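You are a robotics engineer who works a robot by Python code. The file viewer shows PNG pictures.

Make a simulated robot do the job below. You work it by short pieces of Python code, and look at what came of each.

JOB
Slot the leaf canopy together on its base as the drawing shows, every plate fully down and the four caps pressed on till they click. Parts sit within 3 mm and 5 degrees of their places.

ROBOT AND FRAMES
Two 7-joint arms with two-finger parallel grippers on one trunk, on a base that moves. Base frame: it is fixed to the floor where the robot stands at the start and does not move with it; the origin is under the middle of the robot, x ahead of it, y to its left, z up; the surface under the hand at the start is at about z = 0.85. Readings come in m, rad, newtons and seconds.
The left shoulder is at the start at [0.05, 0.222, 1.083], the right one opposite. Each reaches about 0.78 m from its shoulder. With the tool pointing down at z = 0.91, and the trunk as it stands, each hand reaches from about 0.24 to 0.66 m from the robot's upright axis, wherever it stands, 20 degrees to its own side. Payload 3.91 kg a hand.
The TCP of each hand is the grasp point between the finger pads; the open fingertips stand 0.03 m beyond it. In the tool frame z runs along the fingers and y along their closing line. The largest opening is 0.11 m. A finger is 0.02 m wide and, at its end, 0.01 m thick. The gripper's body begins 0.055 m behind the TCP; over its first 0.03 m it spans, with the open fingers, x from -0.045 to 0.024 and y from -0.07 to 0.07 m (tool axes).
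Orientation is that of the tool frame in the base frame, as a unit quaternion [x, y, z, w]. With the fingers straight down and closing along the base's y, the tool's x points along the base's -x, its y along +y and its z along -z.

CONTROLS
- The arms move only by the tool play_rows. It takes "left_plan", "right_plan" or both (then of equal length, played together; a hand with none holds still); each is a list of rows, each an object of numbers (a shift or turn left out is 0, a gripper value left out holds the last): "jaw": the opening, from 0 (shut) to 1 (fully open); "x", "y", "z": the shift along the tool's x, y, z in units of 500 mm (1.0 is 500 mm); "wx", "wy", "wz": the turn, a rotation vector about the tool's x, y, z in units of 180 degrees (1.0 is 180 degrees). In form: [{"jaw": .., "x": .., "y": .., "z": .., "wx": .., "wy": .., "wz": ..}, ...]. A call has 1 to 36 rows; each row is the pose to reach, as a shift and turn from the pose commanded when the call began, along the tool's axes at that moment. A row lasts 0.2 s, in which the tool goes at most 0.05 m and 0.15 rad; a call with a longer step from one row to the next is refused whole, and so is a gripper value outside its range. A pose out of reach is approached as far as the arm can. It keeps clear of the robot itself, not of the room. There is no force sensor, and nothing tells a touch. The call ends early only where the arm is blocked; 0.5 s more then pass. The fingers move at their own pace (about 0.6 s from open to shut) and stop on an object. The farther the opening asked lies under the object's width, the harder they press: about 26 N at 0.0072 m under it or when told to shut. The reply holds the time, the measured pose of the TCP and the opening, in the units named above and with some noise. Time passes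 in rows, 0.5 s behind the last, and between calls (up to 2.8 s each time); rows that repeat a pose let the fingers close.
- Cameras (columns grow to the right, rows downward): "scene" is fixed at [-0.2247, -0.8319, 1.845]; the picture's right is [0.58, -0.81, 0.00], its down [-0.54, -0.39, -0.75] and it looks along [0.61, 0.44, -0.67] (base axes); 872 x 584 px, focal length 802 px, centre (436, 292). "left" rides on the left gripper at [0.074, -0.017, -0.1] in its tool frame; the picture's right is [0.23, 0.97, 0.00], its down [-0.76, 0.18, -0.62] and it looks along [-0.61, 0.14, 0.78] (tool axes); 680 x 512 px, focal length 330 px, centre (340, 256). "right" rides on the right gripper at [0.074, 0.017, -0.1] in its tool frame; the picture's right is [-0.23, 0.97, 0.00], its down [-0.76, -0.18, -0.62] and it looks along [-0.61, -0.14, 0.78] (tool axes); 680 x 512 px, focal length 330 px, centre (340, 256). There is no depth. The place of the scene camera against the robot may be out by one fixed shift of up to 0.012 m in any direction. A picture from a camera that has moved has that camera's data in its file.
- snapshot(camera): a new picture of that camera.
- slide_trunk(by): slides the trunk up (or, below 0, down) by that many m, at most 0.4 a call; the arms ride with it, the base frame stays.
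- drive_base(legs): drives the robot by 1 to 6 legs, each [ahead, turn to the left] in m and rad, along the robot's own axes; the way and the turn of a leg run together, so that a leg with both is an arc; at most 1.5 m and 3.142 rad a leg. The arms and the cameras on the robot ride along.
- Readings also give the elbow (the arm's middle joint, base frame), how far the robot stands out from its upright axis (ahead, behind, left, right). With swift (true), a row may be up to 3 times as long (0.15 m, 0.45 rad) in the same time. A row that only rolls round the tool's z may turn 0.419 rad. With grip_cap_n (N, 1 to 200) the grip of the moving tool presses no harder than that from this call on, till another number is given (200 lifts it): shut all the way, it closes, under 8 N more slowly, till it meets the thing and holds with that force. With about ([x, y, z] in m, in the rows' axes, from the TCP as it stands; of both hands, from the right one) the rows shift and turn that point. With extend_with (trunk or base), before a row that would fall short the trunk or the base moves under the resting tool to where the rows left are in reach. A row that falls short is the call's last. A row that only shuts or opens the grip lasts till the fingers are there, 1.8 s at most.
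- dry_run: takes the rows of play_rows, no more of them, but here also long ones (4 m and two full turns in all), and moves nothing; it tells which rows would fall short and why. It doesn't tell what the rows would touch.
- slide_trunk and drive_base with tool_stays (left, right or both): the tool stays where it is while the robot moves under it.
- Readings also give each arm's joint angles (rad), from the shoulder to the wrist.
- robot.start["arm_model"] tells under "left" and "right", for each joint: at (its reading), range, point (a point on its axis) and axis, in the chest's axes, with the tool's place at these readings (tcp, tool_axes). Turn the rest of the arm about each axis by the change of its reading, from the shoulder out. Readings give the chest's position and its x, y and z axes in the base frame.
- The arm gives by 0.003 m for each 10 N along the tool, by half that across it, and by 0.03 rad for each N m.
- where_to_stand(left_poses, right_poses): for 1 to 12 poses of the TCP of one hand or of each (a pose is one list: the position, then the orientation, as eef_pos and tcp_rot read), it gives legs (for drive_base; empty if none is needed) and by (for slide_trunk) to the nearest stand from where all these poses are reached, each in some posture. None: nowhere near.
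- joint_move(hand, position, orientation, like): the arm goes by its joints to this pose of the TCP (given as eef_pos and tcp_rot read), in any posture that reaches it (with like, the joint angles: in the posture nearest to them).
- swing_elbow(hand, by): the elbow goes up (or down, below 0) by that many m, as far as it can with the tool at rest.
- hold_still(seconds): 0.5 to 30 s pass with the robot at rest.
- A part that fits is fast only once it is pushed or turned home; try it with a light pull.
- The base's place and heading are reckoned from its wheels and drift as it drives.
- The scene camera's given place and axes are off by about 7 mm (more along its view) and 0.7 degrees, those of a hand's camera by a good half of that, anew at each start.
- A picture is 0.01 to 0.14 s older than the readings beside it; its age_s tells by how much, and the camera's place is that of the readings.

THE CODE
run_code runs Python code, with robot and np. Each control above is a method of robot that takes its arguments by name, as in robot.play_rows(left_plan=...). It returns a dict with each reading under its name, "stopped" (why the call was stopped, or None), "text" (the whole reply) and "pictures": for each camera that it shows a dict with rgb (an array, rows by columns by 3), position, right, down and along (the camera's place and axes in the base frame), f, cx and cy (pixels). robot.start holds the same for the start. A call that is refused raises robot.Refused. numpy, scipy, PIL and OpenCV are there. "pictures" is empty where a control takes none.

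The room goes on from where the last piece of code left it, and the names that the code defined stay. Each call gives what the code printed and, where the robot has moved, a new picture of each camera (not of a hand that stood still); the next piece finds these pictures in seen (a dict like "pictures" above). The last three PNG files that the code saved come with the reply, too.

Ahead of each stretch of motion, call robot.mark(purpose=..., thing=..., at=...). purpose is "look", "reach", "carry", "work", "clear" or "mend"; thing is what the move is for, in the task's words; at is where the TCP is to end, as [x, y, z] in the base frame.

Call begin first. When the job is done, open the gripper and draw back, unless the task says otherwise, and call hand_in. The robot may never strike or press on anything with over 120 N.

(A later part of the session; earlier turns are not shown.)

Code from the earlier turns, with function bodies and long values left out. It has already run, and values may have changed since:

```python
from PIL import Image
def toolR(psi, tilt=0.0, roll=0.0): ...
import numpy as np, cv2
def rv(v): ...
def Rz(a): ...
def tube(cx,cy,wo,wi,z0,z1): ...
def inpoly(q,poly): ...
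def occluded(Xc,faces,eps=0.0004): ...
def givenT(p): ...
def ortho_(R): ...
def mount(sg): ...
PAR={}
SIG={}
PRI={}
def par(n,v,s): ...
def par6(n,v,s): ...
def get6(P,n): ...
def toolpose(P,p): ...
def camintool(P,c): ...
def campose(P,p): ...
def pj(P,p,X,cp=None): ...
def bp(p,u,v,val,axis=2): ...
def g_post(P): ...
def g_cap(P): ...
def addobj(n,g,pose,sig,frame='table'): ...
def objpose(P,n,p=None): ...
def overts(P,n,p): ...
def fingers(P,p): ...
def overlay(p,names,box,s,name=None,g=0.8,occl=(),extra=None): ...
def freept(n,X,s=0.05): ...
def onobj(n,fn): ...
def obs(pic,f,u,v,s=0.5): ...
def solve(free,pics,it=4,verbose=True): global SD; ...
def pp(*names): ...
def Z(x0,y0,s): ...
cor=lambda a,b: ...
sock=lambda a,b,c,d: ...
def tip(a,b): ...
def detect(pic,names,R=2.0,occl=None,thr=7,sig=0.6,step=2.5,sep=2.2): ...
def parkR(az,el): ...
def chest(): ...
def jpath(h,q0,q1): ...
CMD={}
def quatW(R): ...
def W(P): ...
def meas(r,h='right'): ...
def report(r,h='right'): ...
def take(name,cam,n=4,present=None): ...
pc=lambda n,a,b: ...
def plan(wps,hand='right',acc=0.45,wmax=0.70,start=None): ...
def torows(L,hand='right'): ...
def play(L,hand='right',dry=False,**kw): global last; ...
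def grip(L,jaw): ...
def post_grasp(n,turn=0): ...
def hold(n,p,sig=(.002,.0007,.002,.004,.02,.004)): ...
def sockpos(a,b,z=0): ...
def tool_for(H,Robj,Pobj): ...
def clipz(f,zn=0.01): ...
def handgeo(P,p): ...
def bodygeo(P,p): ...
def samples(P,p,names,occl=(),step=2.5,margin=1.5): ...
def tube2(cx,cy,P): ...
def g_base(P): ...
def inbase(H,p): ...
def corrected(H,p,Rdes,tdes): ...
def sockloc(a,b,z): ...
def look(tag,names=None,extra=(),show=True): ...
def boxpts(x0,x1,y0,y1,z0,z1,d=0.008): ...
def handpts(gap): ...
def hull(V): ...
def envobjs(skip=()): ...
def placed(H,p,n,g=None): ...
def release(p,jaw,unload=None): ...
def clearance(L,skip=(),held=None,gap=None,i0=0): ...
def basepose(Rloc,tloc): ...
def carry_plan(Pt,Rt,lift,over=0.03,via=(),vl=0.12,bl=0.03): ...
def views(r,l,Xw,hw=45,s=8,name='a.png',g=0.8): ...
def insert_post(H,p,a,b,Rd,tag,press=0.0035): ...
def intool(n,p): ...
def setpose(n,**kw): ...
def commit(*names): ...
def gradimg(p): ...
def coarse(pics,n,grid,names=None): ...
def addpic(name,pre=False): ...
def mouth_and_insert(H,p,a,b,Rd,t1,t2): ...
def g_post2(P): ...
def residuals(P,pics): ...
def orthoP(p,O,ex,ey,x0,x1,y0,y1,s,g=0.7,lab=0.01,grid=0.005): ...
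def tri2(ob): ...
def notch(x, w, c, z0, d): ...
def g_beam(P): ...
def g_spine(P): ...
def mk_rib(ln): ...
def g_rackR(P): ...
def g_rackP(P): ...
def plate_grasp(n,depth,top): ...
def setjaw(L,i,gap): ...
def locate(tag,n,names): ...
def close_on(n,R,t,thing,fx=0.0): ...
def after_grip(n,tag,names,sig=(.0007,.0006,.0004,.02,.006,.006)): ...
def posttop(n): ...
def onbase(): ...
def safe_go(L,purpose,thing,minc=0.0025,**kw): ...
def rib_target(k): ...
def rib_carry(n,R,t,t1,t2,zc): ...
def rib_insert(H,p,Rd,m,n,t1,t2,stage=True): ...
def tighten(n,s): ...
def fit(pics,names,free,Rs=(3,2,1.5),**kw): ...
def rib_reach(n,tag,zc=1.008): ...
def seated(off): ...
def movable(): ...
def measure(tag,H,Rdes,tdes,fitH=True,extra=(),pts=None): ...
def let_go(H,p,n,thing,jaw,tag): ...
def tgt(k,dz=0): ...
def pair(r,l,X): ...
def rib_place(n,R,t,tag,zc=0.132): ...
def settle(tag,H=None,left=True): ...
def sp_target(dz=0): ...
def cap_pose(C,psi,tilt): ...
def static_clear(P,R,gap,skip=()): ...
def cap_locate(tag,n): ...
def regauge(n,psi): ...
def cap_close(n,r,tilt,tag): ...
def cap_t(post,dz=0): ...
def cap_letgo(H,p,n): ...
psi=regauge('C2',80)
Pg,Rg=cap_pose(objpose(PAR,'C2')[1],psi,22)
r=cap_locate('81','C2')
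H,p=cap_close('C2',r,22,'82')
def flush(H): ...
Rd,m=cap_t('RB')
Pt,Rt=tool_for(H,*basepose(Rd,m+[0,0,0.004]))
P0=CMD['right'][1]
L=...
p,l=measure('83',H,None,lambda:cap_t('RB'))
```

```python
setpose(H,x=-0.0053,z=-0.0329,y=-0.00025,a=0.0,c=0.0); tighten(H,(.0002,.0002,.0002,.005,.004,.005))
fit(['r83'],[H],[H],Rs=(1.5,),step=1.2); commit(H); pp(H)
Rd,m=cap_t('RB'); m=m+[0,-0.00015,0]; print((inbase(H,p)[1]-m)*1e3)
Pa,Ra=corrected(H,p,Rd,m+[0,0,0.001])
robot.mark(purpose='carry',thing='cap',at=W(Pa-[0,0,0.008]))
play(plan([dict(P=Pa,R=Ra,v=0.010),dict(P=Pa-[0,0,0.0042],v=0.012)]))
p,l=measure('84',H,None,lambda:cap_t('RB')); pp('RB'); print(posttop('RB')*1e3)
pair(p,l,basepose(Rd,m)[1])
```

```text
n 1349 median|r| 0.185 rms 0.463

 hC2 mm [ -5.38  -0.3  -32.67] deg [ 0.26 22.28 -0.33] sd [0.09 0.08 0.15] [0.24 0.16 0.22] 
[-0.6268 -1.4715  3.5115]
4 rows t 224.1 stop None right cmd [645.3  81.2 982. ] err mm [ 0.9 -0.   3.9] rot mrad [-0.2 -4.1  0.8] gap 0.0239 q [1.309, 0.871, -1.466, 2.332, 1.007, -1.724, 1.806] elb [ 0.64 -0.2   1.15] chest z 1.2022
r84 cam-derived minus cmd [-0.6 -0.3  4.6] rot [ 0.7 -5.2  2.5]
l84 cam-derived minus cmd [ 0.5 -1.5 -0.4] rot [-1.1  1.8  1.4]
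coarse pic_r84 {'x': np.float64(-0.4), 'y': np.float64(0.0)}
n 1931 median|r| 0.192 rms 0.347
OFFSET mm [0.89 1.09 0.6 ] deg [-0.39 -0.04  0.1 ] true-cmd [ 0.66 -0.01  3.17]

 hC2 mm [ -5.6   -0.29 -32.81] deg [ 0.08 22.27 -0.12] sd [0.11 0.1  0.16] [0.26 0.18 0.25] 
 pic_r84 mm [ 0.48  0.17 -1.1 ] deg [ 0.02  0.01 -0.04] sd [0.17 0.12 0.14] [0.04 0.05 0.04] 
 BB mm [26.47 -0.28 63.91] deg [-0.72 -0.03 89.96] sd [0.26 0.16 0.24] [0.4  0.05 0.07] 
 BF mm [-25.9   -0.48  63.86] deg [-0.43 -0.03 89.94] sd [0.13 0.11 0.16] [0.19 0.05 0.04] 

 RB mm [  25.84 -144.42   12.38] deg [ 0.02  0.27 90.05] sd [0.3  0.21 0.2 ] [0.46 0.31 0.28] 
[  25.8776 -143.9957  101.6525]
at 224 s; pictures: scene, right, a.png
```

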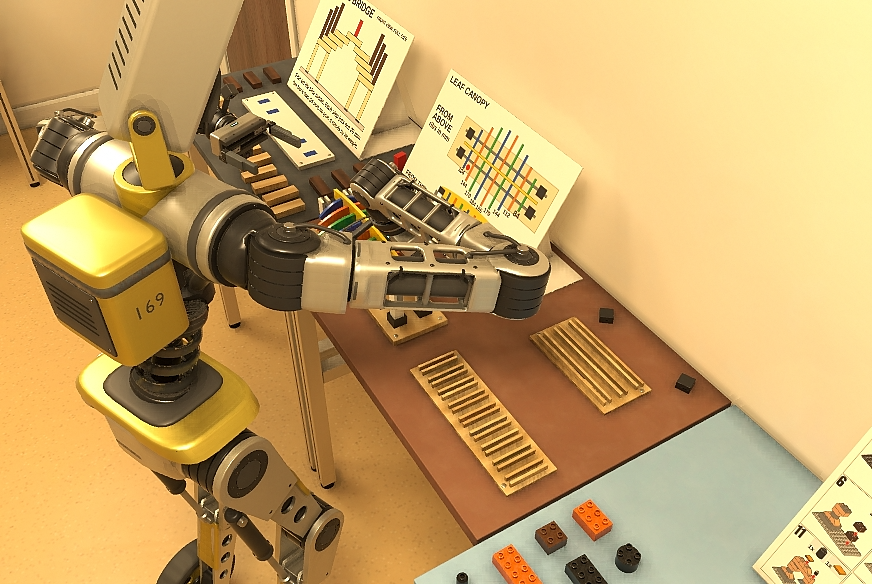

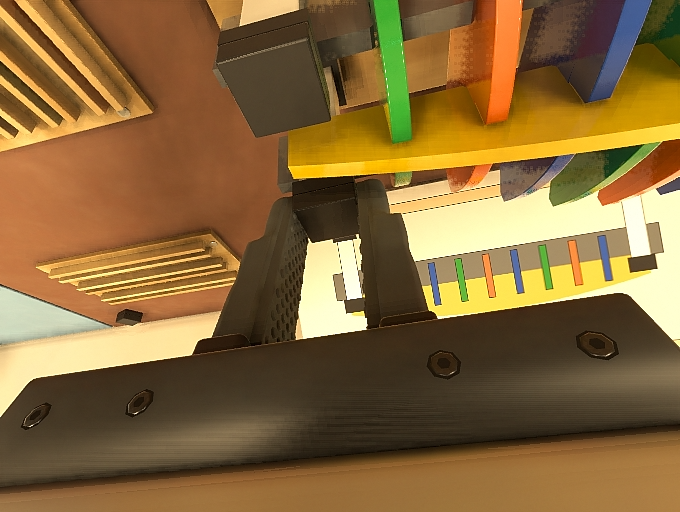

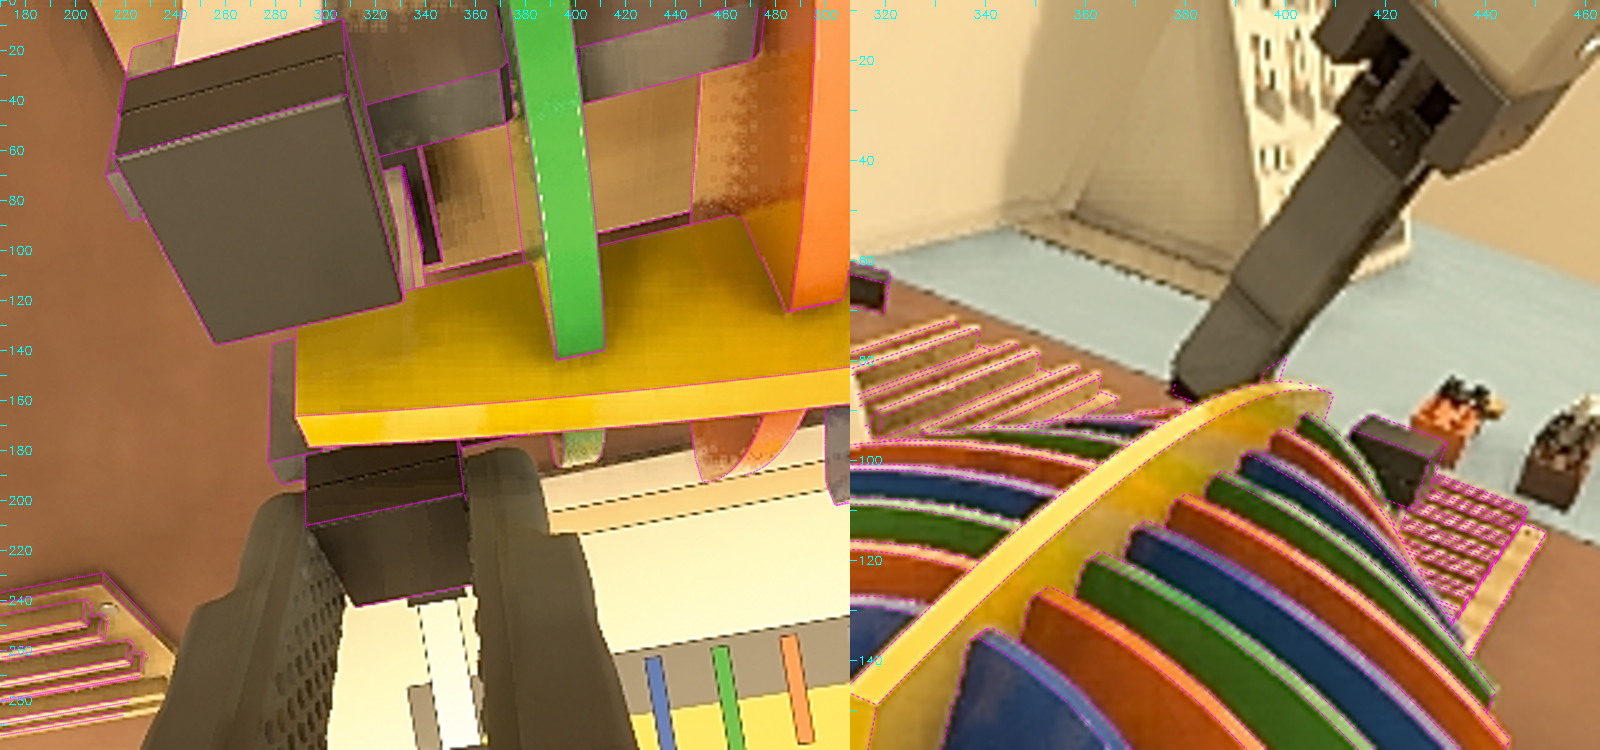

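```python
commit(H); R_,P_=CMD['right']; Rb,_=objpose(PAR,'base')
off=inbase(H,p)[1]-np.array([0.0259,-0.14425,0.1017]); print(off*1e3)
sh=-(Rb@np.array([off[0],off[1],0]))
P1=P_+[0,0,0.0036]; P2=P1+sh; P3=P2-[0,0,0.0028]
robot.mark(purpose='mend',thing='cap',at=W(P3))
play([(P1+sh*0.3,R_,None),(P2,R_,None),(P2*0.5+P3*0.5,R_,None),(P3,R_,None)])
p,l=measure('85',H,None,lambda:cap_t('RB')); pp('RB'); print(posttop('RB')*1e3,inbase(H,p)[1]*1e3)
pair(p,l,basepose(Rd,m)[1])
```

```text
[0.864  1.3459 0.5487]
4 rows t 225.2 stop None right cmd [644.5  79.8 982.8] err mm [-0.1  0.6  0.7] rot mrad [ 1.7 -5.7  3.2] gap 0.0239 q [1.304, 0.876, -1.466, 2.339, 1.005, -1.724, 1.808] elb [ 0.64 -0.2   1.15] chest z 1.2022
r85 cam-derived minus cmd [-0.9 -0.4  1.5] rot [ 0.3 -2.7  4.7]
l85 cam-derived minus cmd [ 0.6 -1.6 -0.4] rot [-1.2  1.7  1.3]
coarse pic_r85 {'x': np.float64(0.8), 'y': np.float64(0.0)}
n 1936 median|r| 0.192 rms 0.348
OFFSET mm [-0.29 -0.06 -0.39] deg [-0.63  0.08  0.24] true-cmd [0.42 0.06 1.44]

 hC2 mm [ -5.63  -0.29 -32.83] deg [-0.09 22.26  0.1 ] sd [0.11 0.1  0.16] [0.26 0.18 0.25] 
 pic_r85 mm [ 0.89 -0.03  0.3 ] deg [ 0.04  0.   -0.12] sd [0.17 0.12 0.14] [0.04 0.05 0.04] 
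 BB mm [26.57 -0.26 63.92] deg [-0.62 -0.03 90.01] sd [0.29 0.17 0.24] [0.46 0.05 0.08] 
 BF mm [-25.77  -0.46  63.88] deg [-0.34 -0.02 90.  ] sd [0.13 0.11 0.16] [0.19 0.05 0.04] 

 RB mm [  25.84 -144.41   12.38] deg [ 0.01  0.19 90.13] sd [0.3  0.21 0.2 ] [0.46 0.29 0.27] 
[  25.853  -144.1088  101.653 ] [  25.56   -144.1691  101.2667]
at 225 s; pictures: scene, a.png
```

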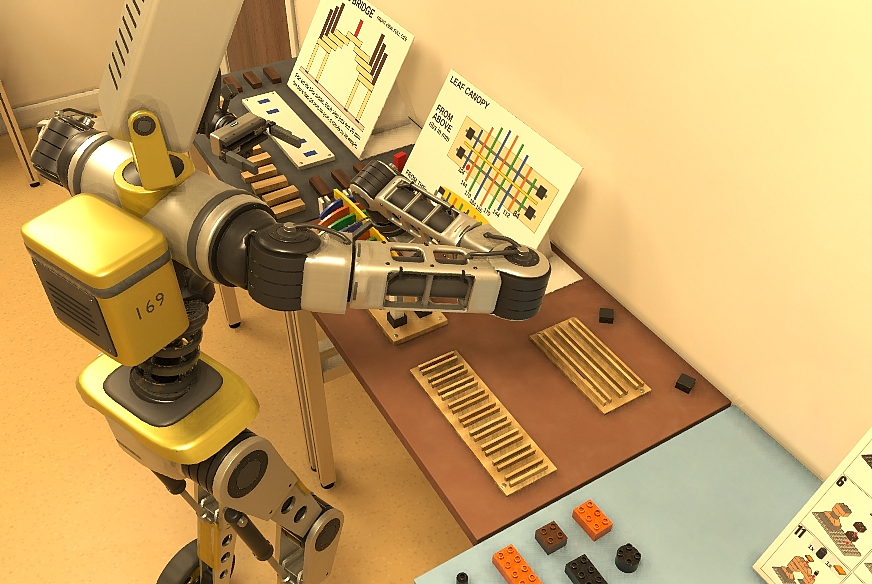

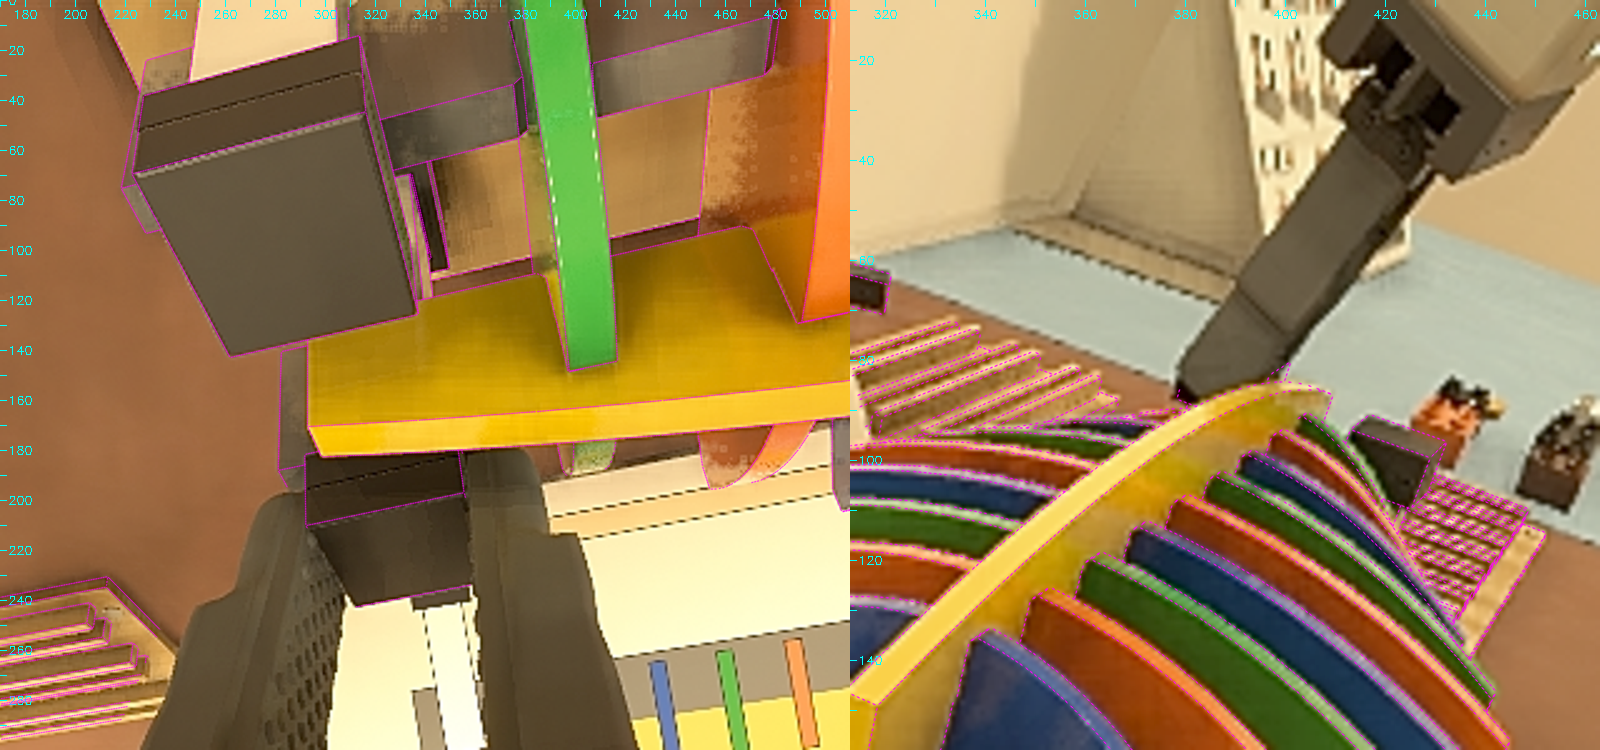

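```python
commit(H); R_,P_=CMD['right']; P3=P_+[0.0001,0,-0.003]
robot.mark(purpose='carry',thing='cap',at=W(P_-[0,0,0.0055]))
play(plan([dict(P=P3,v=0.010)]))
p,l=measure('86',H,None,lambda:cap_t('RB')); pp('RB'); print(posttop('RB')*1e3,inbase(H,p)[1]*1e3)
pair(p,l,basepose(Rd,m)[1])
```

```text
2 rows t 225.8 stop None right cmd [644.6  79.8 979.8] err mm [-0.7  0.3  1.8] rot mrad [ 0.9 -1.9  3. ] gap 0.0239 q [1.299, 0.874, -1.471, 2.337, 0.997, -1.721, 1.81] elb [ 0.64 -0.2   1.15] chest z 1.202
r86 cam-derived minus cmd [0.6 0.2 1.2] rot [ 0.3 -1.1  3.1]
l86 cam-derived minus cmd [ 1.  -1.5 -0.7] rot [-1.2  2.5  1.5]
coarse pic_r86 {'x': np.float64(-0.4), 'y': np.float64(-0.4)}
n 1957 median|r| 0.197 rms 0.35
OFFSET mm [-0.48 -0.1  -3.89] deg [-0.84  0.2   0.26] true-cmd [ 0.17 -0.01  0.95]

 hC2 mm [ -5.63  -0.31 -32.83] deg [-0.19 22.27  0.26] sd [0.11 0.1  0.16] [0.26 0.18 0.25] 
 pic_r86 mm [ 0.19 -0.23 -0.56] deg [-0.    0.01 -0.06] sd [0.17 0.11 0.13] [0.04 0.05 0.04] 
 BB mm [26.55 -0.25 63.93] deg [-0.36 -0.02 90.06] sd [0.25 0.16 0.24] [0.4  0.05 0.07] 
 BF mm [-25.69  -0.44  63.84] deg [-0.35 -0.02 89.99] sd [0.12 0.1  0.16] [0.15 0.04 0.04] 

 RB mm [  25.83 -144.41   12.38] deg [-0.    0.15 90.21] sd [0.3 0.2 0.2] [0.46 0.29 0.27] 
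[  25.8318 -144.1822  101.6532] [  25.356  -144.2826   97.7667]
at 226 s; pictures: scene, right, a.png
```

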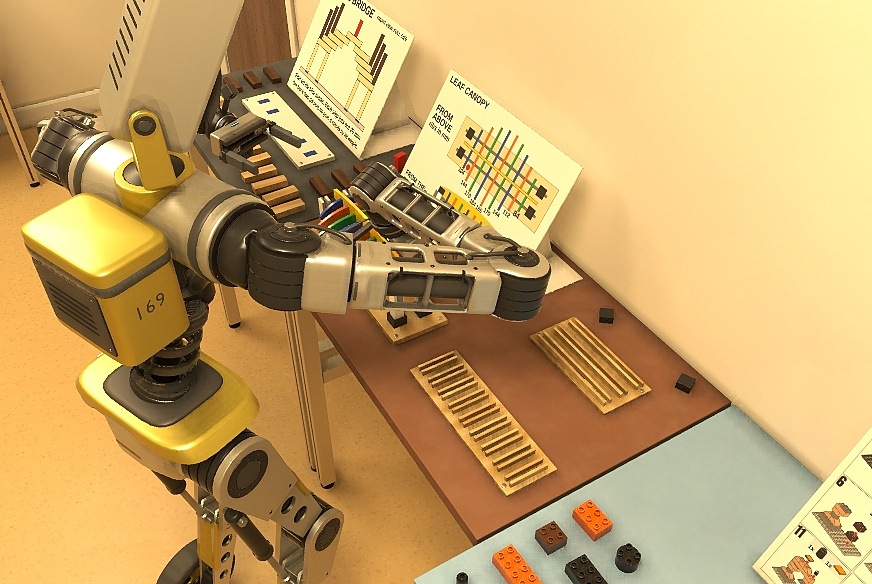

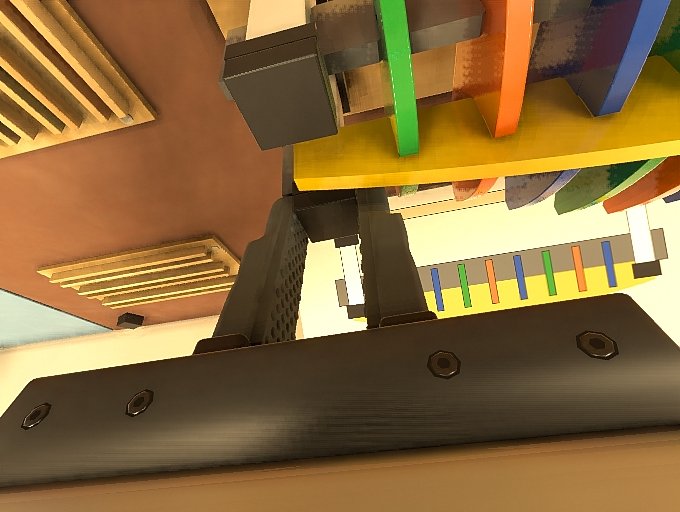

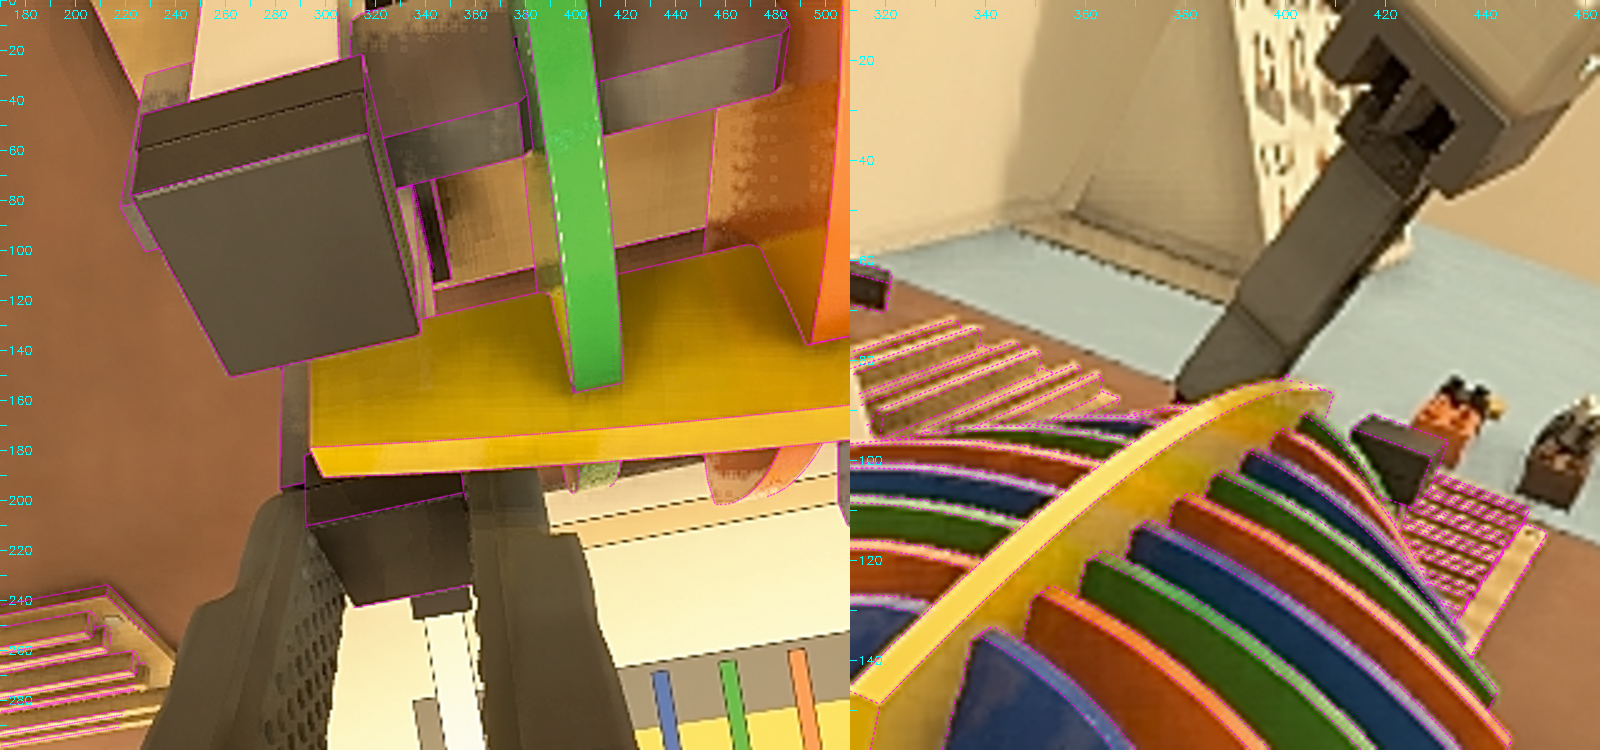

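```python
commit(H); R_,P_=CMD['right']; Pb=P_-[0,0,0.0031+0.0068]
robot.mark(purpose='work',thing='cap',at=W(P_-[0,0,0.0022]))
play(plan([dict(P=Pb,v=0.014)]))
p,l=measure('87',H,None,lambda:cap_t('RB')); pp('RB','cRF'); print(posttop('RB')*1e3,inbase(H,p)[1]*1e3)
pair(p,l,basepose(Rd,m)[1])
```

```text
4 rows t 226.8 stop None right cmd [644.6  79.8 969.9] err mm [-1.2 -1.4  8.6] rot mrad [  4.9 -11.    3.8] gap 0.0239 q [1.286, 0.876, -1.475, 2.344, 0.972, -1.717, 1.817] elb [ 0.64 -0.2   1.15] chest z 1.2029
r87 cam-derived minus cmd [-3.   0.8  8.1] rot [  5.2 -11.1   2.5]
l87 cam-derived minus cmd [-0.2 -0.8  0.7] rot [-1.9  1.1  0.1]
coarse pic_r87 {'x': np.float64(1.2), 'y': np.float64(0.4)}
n 1946 median|r| 0.191 rms 0.352
OFFSET mm [-1.51  0.17 -5.91] deg [-0.6  -0.38  0.29] true-cmd [-1.23  0.04  8.75]

 hC2 mm [ -5.62  -0.31 -32.84] deg [-0.24 22.3   0.36] sd [0.11 0.1  0.16] [0.26 0.18 0.26] 
 pic_r87 mm [0.87 0.33 0.4 ] deg [ 0.04 -0.01 -0.03] sd [0.18 0.11 0.13] [0.04 0.05 0.04] 
 BB mm [26.55 -0.33 63.94] deg [-0.31 -0.02 90.01] sd [0.4  0.25 0.25] [0.5  0.05 0.12] 
 BF mm [-25.76  -0.37  63.91] deg [-0.38 -0.03 89.98] sd [0.12 0.1  0.16] [0.12 0.04 0.04] 

 RB mm [  25.83 -144.38   12.38] deg [-0.01  0.1  90.26] sd [0.3 0.2 0.2] [0.46 0.36 0.28] 
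 cRF mm [ -26.47 -144.44   95.49] deg [-0.41  0.81 -0.25] sd [0.16 0.11 0.15] [0.17 0.13 0.12] 
[  25.8199 -144.2157  101.6533] [  24.3098 -144.0463   95.7394]
at 227 s; pictures: scene, a.png
```

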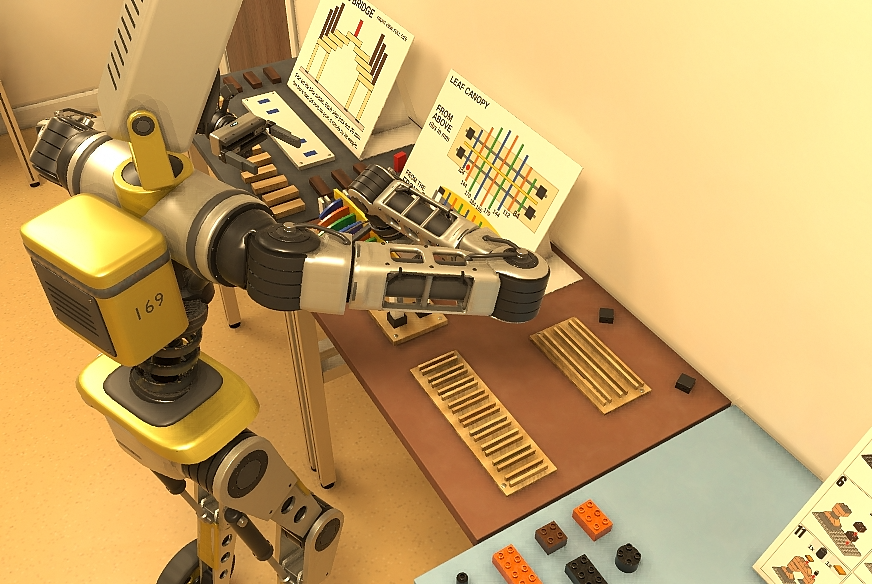

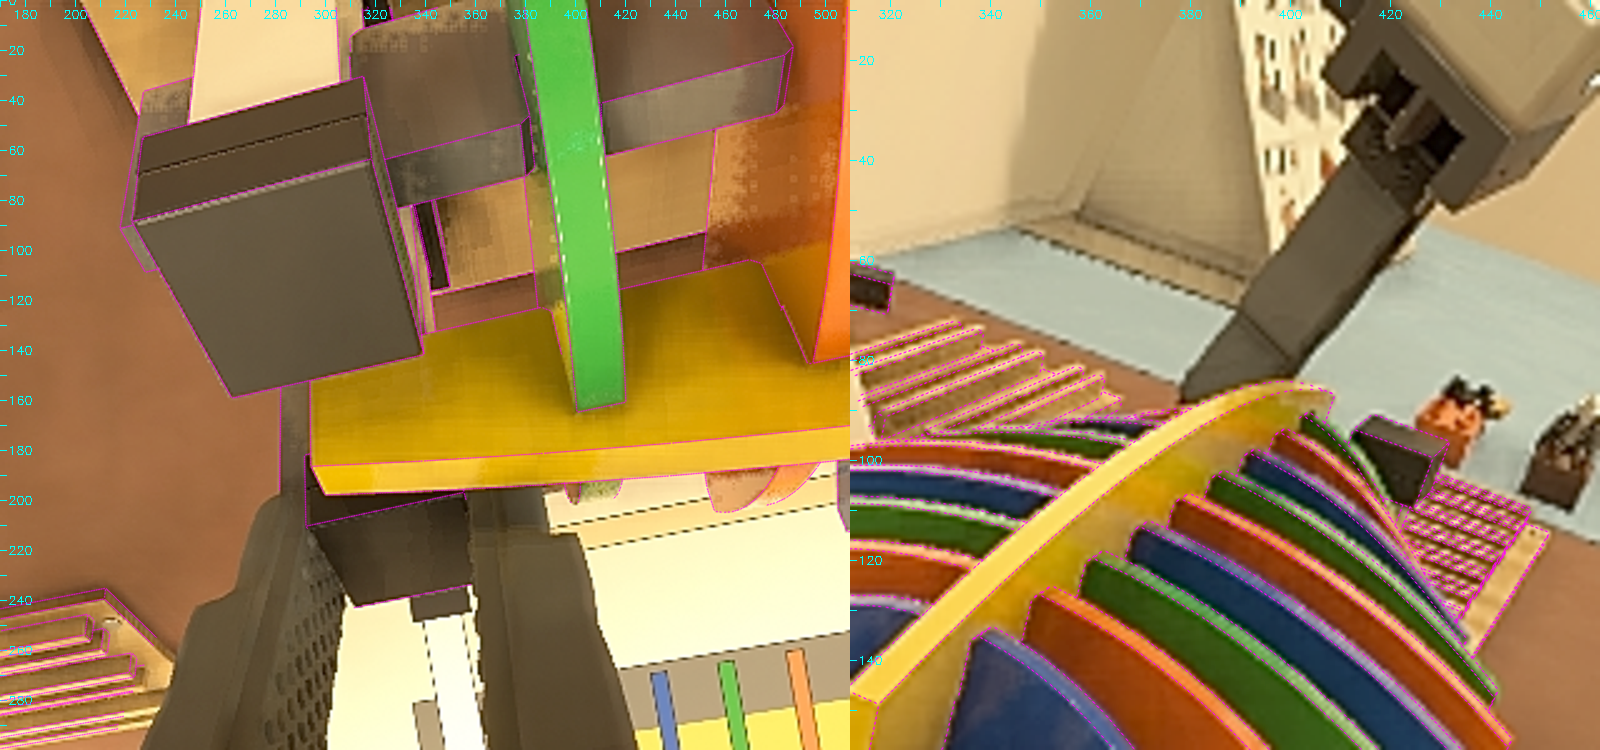

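```python
R_,P_=CMD['right']; Pb=P_+[0.0018,0,0.0]
robot.mark(purpose='work',thing='cap',at=W(Pb+[-0.0015,0,0.008]))
play([(P_*0.5+Pb*0.5,R_,None),(Pb,R_,None)])
p,l=measure('88',H,None,lambda:cap_t('RB')); pp('RB','cRF'); print(posttop('RB')*1e3,inbase(H,p)[1]*1e3)
pair(p,l,basepose(Rd,m)[1])
```

```text
2 rows t 227.4 stop None right cmd [646.4  79.8 969.9] err mm [-2.2  1.1  8.6] rot mrad [ 2.2 -7.6  3.3] gap 0.0239 q [1.288, 0.876, -1.473, 2.337, 0.979, -1.714, 1.81] elb [ 0.64 -0.2   1.15] chest z 1.2028
r88 cam-derived minus cmd [-2.1  1.4  7.3] rot [ 2.6 -6.8  4. ]
l88 cam-derived minus cmd [-0.3 -1.   0.7] rot [-2.2  0.9 -0.1]
coarse pic_r88 {'x': np.float64(0.4), 'y': np.float64(-0.8)}
n 1945 median|r| 0.195 rms 0.343
OFFSET mm [-0.91 -0.11 -5.87] deg [-0.73 -0.11  0.41] true-cmd [-2.24  0.32  8.83]

 hC2 mm [ -5.62  -0.32 -32.84] deg [-0.24 22.34  0.35] sd [0.11 0.12 0.16] [0.26 0.18 0.26] 
 pic_r88 mm [-0.12 -0.89  0.83] deg [ 0.06 -0.03 -0.06] sd [0.17 0.11 0.13] [0.04 0.05 0.04] 
 BB mm [26.7  -0.18 63.96] deg [-0.37 -0.02 90.09] sd [0.4  0.26 0.25] [0.49 0.05 0.12] 
 BF mm [-25.67  -0.38  63.98] deg [-0.27 -0.02 90.  ] sd [0.11 0.1  0.16] [0.13 0.04 0.04] 

 RB mm [  25.85 -144.28   12.38] deg [ 0.02  0.35 90.18] sd [0.3 0.2 0.2] [0.46 0.28 0.26] 
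 cRF mm [ -26.21 -144.44   95.61] deg [-0.44  1.04 -0.24] sd [0.16 0.11 0.15] [0.17 0.13 0.12] 
[  25.8822 -143.7387  101.6516] [  24.9733 -143.8522   95.785 ]
at 227 s; pictures: scene, a.png
```

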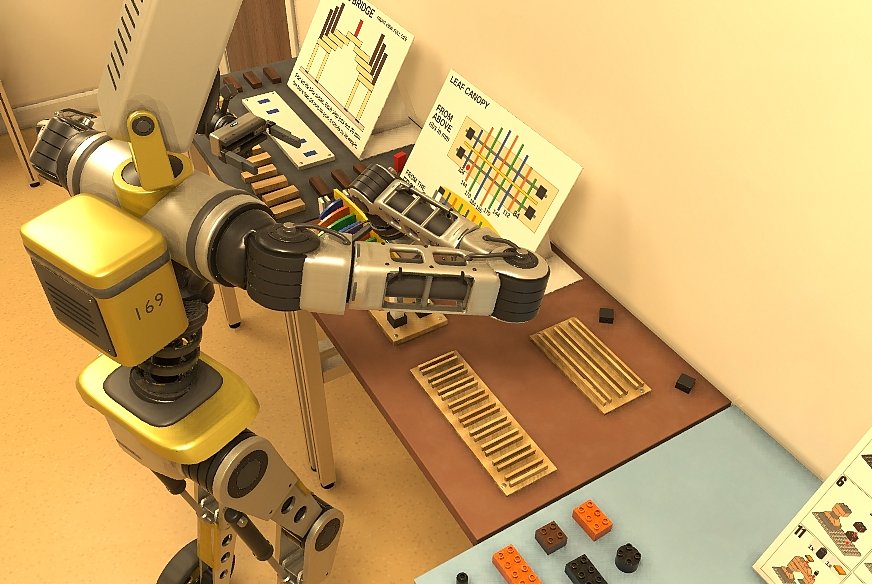

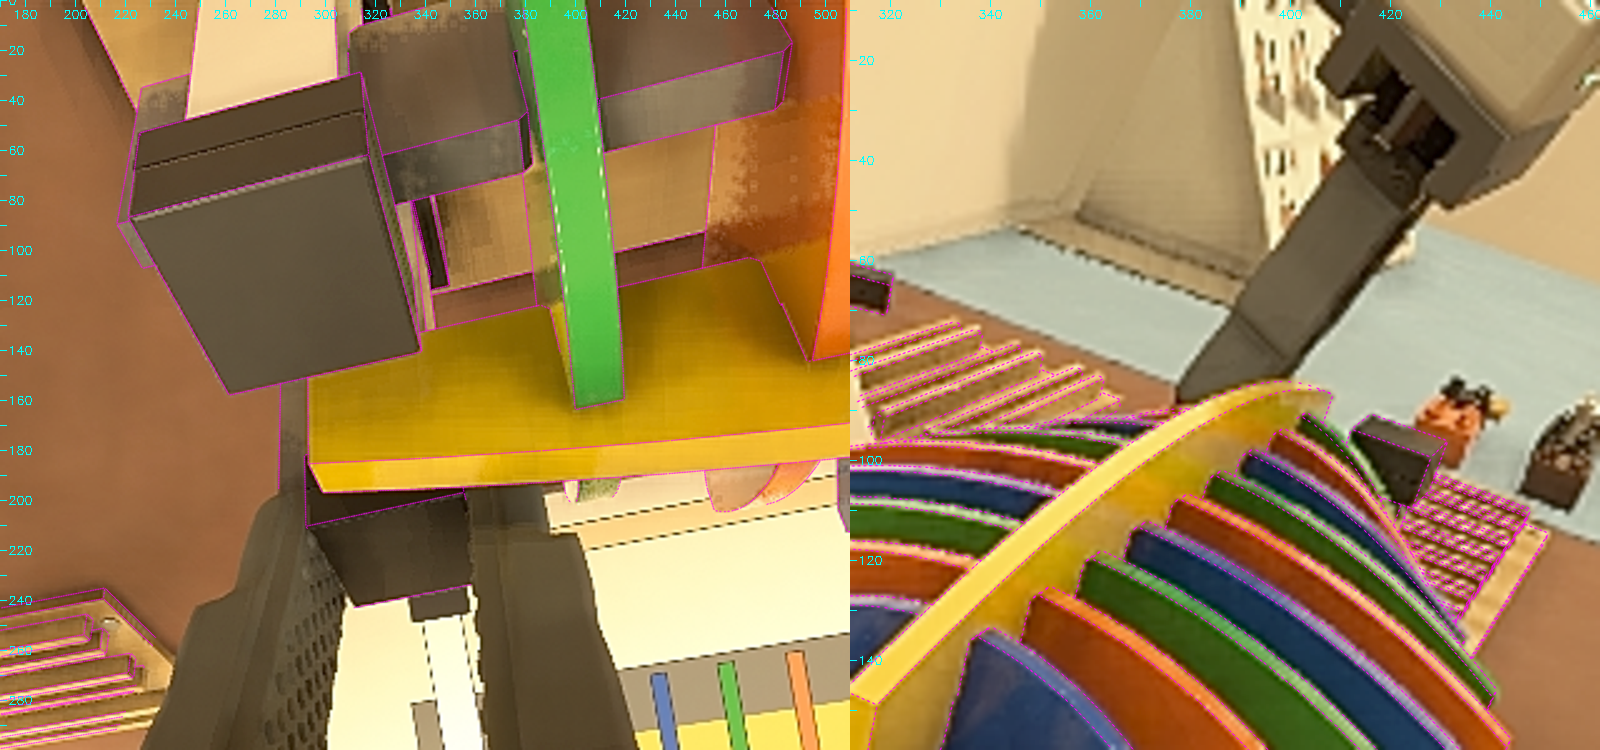

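```python
def pulltest(H,p,post,beam,Pseat,tag,up=0.0036):
    sv={k:(PAR[k],PRI[k],SIG[k]) for k in PAR if k.split('.')[0] in movable()+[H]}
    z0=inbase(H,p)[1][2]; sgn=1 if post[0]=='L' else -1
    def bend(b):
        d=get6(PAR,b); return (d[:3]+Rz(d[5])@rv([d[3],d[4],0])@[sgn*0.1445,0,0])[2]
    b0=bend(beam); Pu=Pseat+[0,0,up]
    robot.mark(purpose='work',thing='cap',at=W(Pu)); play(plan([dict(P=Pu,v=0.02)]))
    for n in movable():
        if n[0] in 'KS' or n==beam: SIG[n+'.z']=0.002; SIG[n+'.b']=0.02
    p2,l2=measure(tag,H,None,lambda:cap_t(post),fitH=False)
    fit(['r'+tag,'l'+tag],onbase(),['pic_r'+tag,'pic_l'+tag]+movable(),Rs=(2.5,2,1.5),step=2.5)
    pp(*[x for x in movable() if x[0] in 'KSB'])
    print('cap rose',round((inbase(H,p2)[1][2]-z0)*1e3,2),'beam end rose',round((bend(beam)-b0)*1e3,2))
    pair(p2,l2,basepose(*cap_t(post))[1])
    for k,(a,b,c) in sv.items(): PAR[k],PRI[k],SIG[k]=a,b,c
    return p2,l2
R_,P_=CMD['right']; Pseat=P_+[-0.0015,0,0.0087]
p2,l2=pulltest(H,p,'RB','BB',Pseat,'89')
a=np.hstack([l['rgb'][60:150,290:450],l2['rgb'][60:150,290:450]]); Image.fromarray(a).resize((1600,450),Image.BICUBIC).save('b.png')
```

```text
4 rows t 228.5 stop None right cmd [644.9  79.8 982.2] err mm [-1.  -0.3  0.2] rot mrad [ 3.2 -1.4  1.5] gap 0.0239 q [1.295, 0.88, -1.461, 2.342, 1.0, -1.723, 1.806] elb [ 0.64 -0.2   1.15] chest z 1.2027
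r89 cam-derived minus cmd [-0.2 -0.1  0.2] rot [ 2.9 -0.5  2. ]
l89 cam-derived minus cmd [-0.3 -0.3  0.9] rot [-0.   2.7  0.5]
coarse pic_r89 {'x': np.float64(1.2), 'y': np.float64(-0.4)}
n 1753 median|r| 0.203 rms 0.409
OFFSET mm [-0.73 -2.36 -2.33] deg [-0.69  0.33  0.34] true-cmd [-0.19 -0.53  0.1 ]

 hC2 mm [ -5.62  -0.32 -32.84] deg [-0.24 22.34  0.35] sd [0. 0. 0.] [0. 0. 0.] 
 pic_r89 mm [ 0.4  -0.35 -0.1 ] deg [ 0.07  0.05 -0.04] sd [0.19 0.12 0.17] [0.04 0.05 0.04] 
 BB mm [26.71  0.01 63.33] deg [-0.25 -0.17 90.09] sd [0.43 0.24 0.54] [0.5  0.15 0.12] 
 BF mm [-25.42  -0.36  63.92] deg [-0.98 -0.04 90.11] sd [0.13 0.11 0.17] [0.16 0.05 0.04] 
n 1807 median|r| 0.186 rms 0.369

 BB mm [26.69 -0.02 64.49] deg [-0.23  0.22 90.13] sd [0.43 0.28 1.31] [0.51 0.44 0.12] 
 BF mm [-25.48  -0.23  64.  ] deg [-1.13 -0.03 90.11] sd [0.13 0.11 0.17] [0.15 0.05 0.04] 
 K-4 mm [   1.74 -112.11   67.91] deg [-0.54 -1.26  0.1 ] sd [0.49 0.12 0.64] [0.13 1.1  0.12] 
 K-3 mm [  0.83 -84.2   69.52] deg [-0.46 -2.94  0.22] sd [0.35 0.14 0.31] [0.12 0.22 0.1 ] 
 K-2 mm [  1.08 -55.69  69.26] deg [-0.02 -3.01  0.03] sd [0.29 0.17 0.27] [0.14 0.13 0.1 ] 
 K-1 mm [  0.6  -28.3   64.66] deg [ 0.76 -5.53  0.34] sd [0.53 0.34 0.43] [0.59 0.4  0.28] 
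 K0 mm [ 0.54 -0.02 65.71] deg [ 0.61 -3.83  0.01] sd [0.46 0.35 0.5 ] [0.63 0.4  0.27] 
 K1 mm [-0.07 28.29 67.57] deg [ 0.22 -0.8   0.22] sd [0.49 0.36 1.19] [0.65 0.73 0.3 ] 
 K2 mm [ 0.   56.46 69.48] deg [-1.91 -1.36  0.09] sd [0.29 0.38 0.37] [0.64 0.3  0.32] 
 K3 mm [-0.   84.72 69.29] deg [-1.77 -0.99  0.16] sd [0.27 0.38 0.32] [0.61 0.28 0.31] 
 K4 mm [  0.28 111.42  68.46] deg [-1.31 -0.39 -0.01] sd [0.26 0.37 0.28] [0.54 0.34 0.32] 
 SPN mm [ 0.2   0.26 93.28] deg [-3.35  0.34 89.68] sd [0.13 0.11 0.18] [0.12 0.06 0.06] 
cap rose 3.74 beam end rose 1.12
at 229 s; pictures: scene, right, a.png, b.png
```

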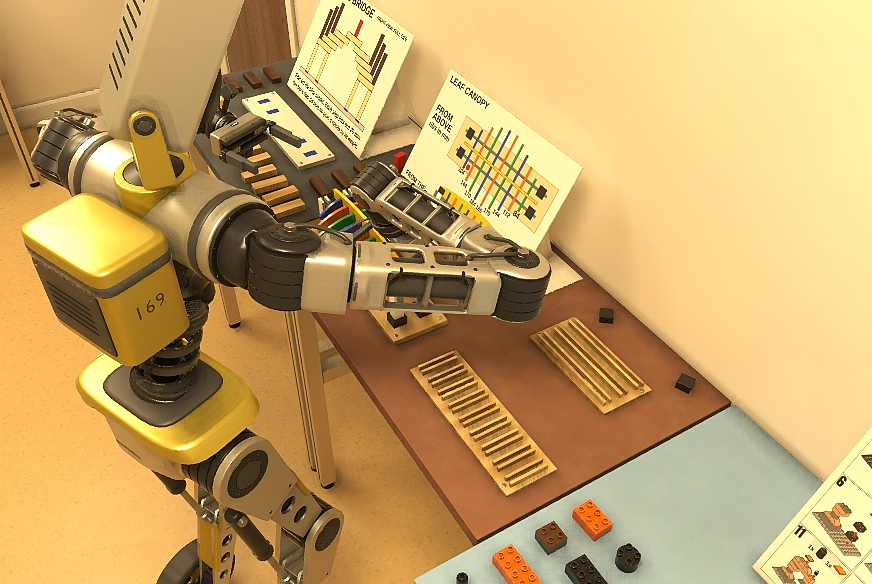

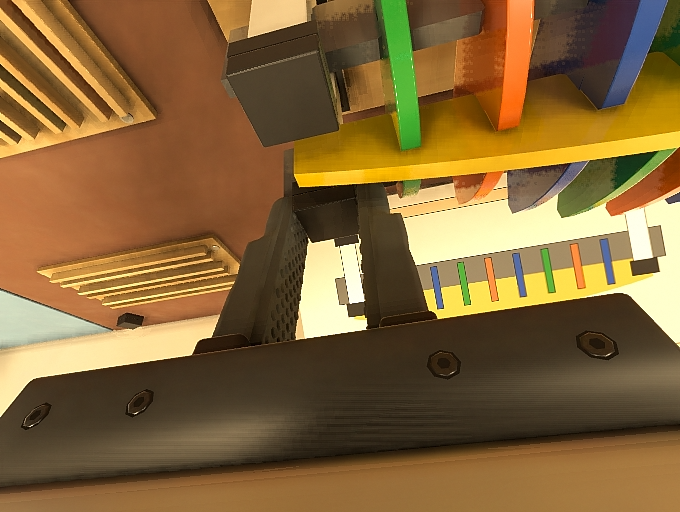

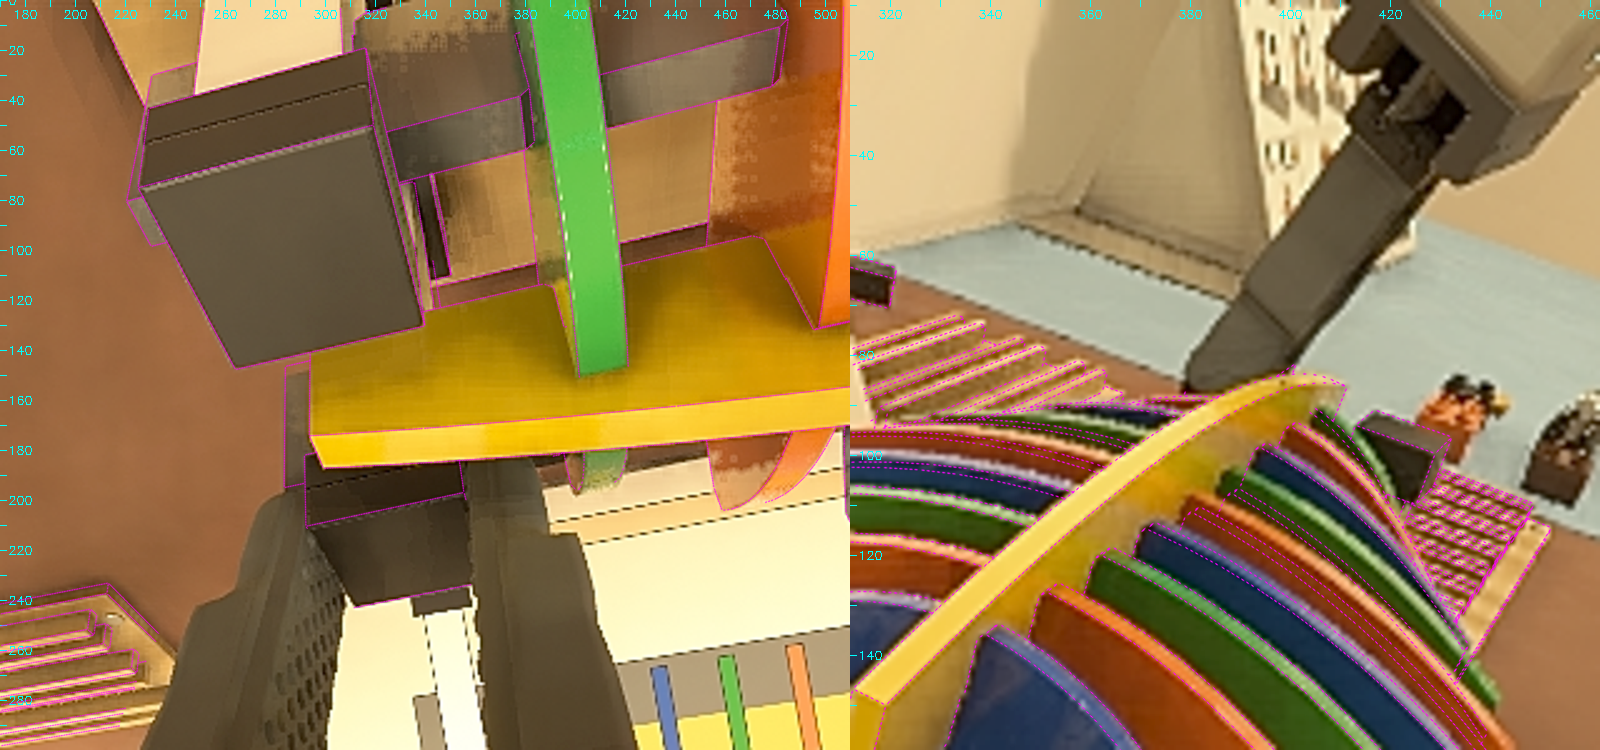

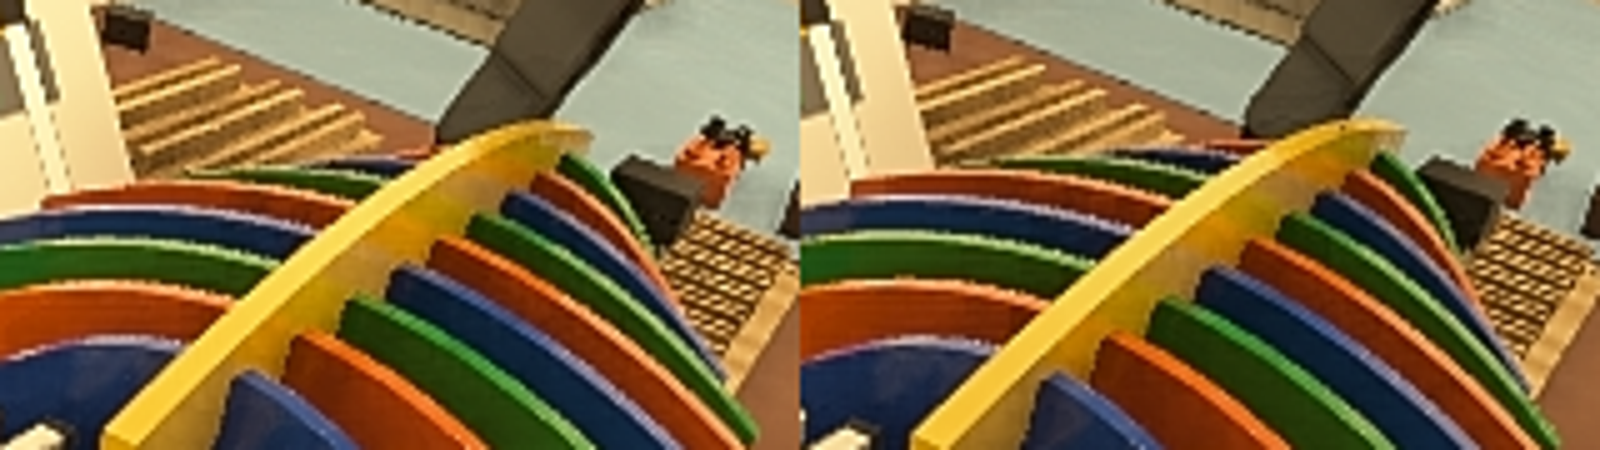

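```python
Pb=Pseat+[0.0003,0,-0.0035]
robot.mark(purpose='work',thing='cap',at=W(Pseat))
play(plan([dict(P=Pb,v=0.014)]))
p,l=measure('90',H,None,lambda:cap_t('RB'),fitH=False); pp('RB','cRF',*[x for x in movable() if x[0] in 'KS']); print(posttop('RB')*1e3, inbase(H,p)[1]*1e3)
pair(p,l,basepose(Rd,m)[1])
```

```text
3 rows t 229.3 stop None right cmd [645.2  79.8 975.1] err mm [-0.5 -0.4  2.5] rot mrad [ 6.  -6.8  4. ] gap 0.0239 q [1.283, 0.883, -1.468, 2.34, 0.981, -1.712, 1.806] elb [ 0.63 -0.2   1.15] chest z 1.2031
r90 cam-derived minus cmd [-2.4  0.3  2.8] rot [ 7.9 -3.   2.8]
l90 cam-derived minus cmd [ 0.8 -0.4 -0. ] rot [-2.9 -0.3  1.2]
coarse pic_r90 {'x': np.float64(2.0), 'y': np.float64(0.0)}
n 1861 median|r| 0.189 rms 0.355
OFFSET mm [-0.82  0.05 -5.8 ] deg [-0.5   0.17  0.46] true-cmd [-0.88 -0.67  3.73]

 hC2 mm [ -5.62  -0.32 -32.84] deg [-0.24 22.34  0.35] sd [0. 0. 0.] [0. 0. 0.] 
 pic_r90 mm [ 0.55 -0.63  1.04] deg [-0.03  0.03  0.02] sd [0.17 0.11 0.13] [0.04 0.05 0.04] 
 BB mm [26.73 -0.19 63.96] deg [-0.52 -0.02 90.07] sd [0.4  0.25 0.25] [0.49 0.05 0.12] 
 BF mm [-25.58  -0.32  63.97] deg [-0.3  -0.01 90.09] sd [0.12 0.1  0.16] [0.13 0.04 0.04] 

 RB mm [  25.81 -144.66   12.38] deg [-0.02 -0.07 90.15] sd [0.3 0.2 0.2] [0.46 0.38 0.27] 
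 cRF mm [ -26.31 -144.42   95.57] deg [-0.35  0.87 -0.13] sd [0.16 0.11 0.15] [0.18 0.13 0.13] 
 K-4 mm [   1.44 -112.27   67.05] deg [-0.13 -0.22 -0.18] sd [0.33 0.13 0.29] [0.13 0.27 0.11] 
 K-3 mm [  0.37 -84.23  67.87] deg [-0.05  0.    0.04] sd [0.29 0.13 0.24] [0.12 0.16 0.1 ] 
 K-2 mm [  0.49 -55.74  67.73] deg [ 0.25 -0.17 -0.05] sd [0.27 0.19 0.22] [0.18 0.11 0.11] 
 K-1 mm [  0.43 -28.19  67.84] deg [-0.36 -0.05  0.13] sd [0.44 0.32 0.25] [0.38 0.2  0.22] 
 K0 mm [ 0.17  0.03 68.06] deg [ 0.07 -0.   -0.1 ] sd [0.36 0.34 0.26] [0.52 0.21 0.26] 
 K1 mm [ 0.27 28.05 68.05] deg [ 0.49 -0.01  0.  ] sd [0.3  0.34 0.27] [0.64 0.17 0.25] 
 K2 mm [-0.1  56.44 68.78] deg [-1.62 -0.22  0.13] sd [0.29 0.37 0.25] [0.58 0.2  0.3 ] 
 K3 mm [-0.05 84.65 68.75] deg [-1.65 -0.17  0.11] sd [0.29 0.36 0.25] [0.58 0.21 0.28] 
 K4 mm [  0.22 111.32  68.06] deg [-1.1   0.12 -0.26] sd [0.24 0.34 0.22] [0.52 0.22 0.31] 
 SPN mm [ 0.58  0.03 92.17] deg [-0.64  0.01 89.93] sd [0.12 0.1  0.14] [0.13 0.05 0.05] 
[  25.7856 -144.7695  101.6534] [  24.9698 -144.7194   95.8505]
at 229 s; pictures: scene, right, a.png
```

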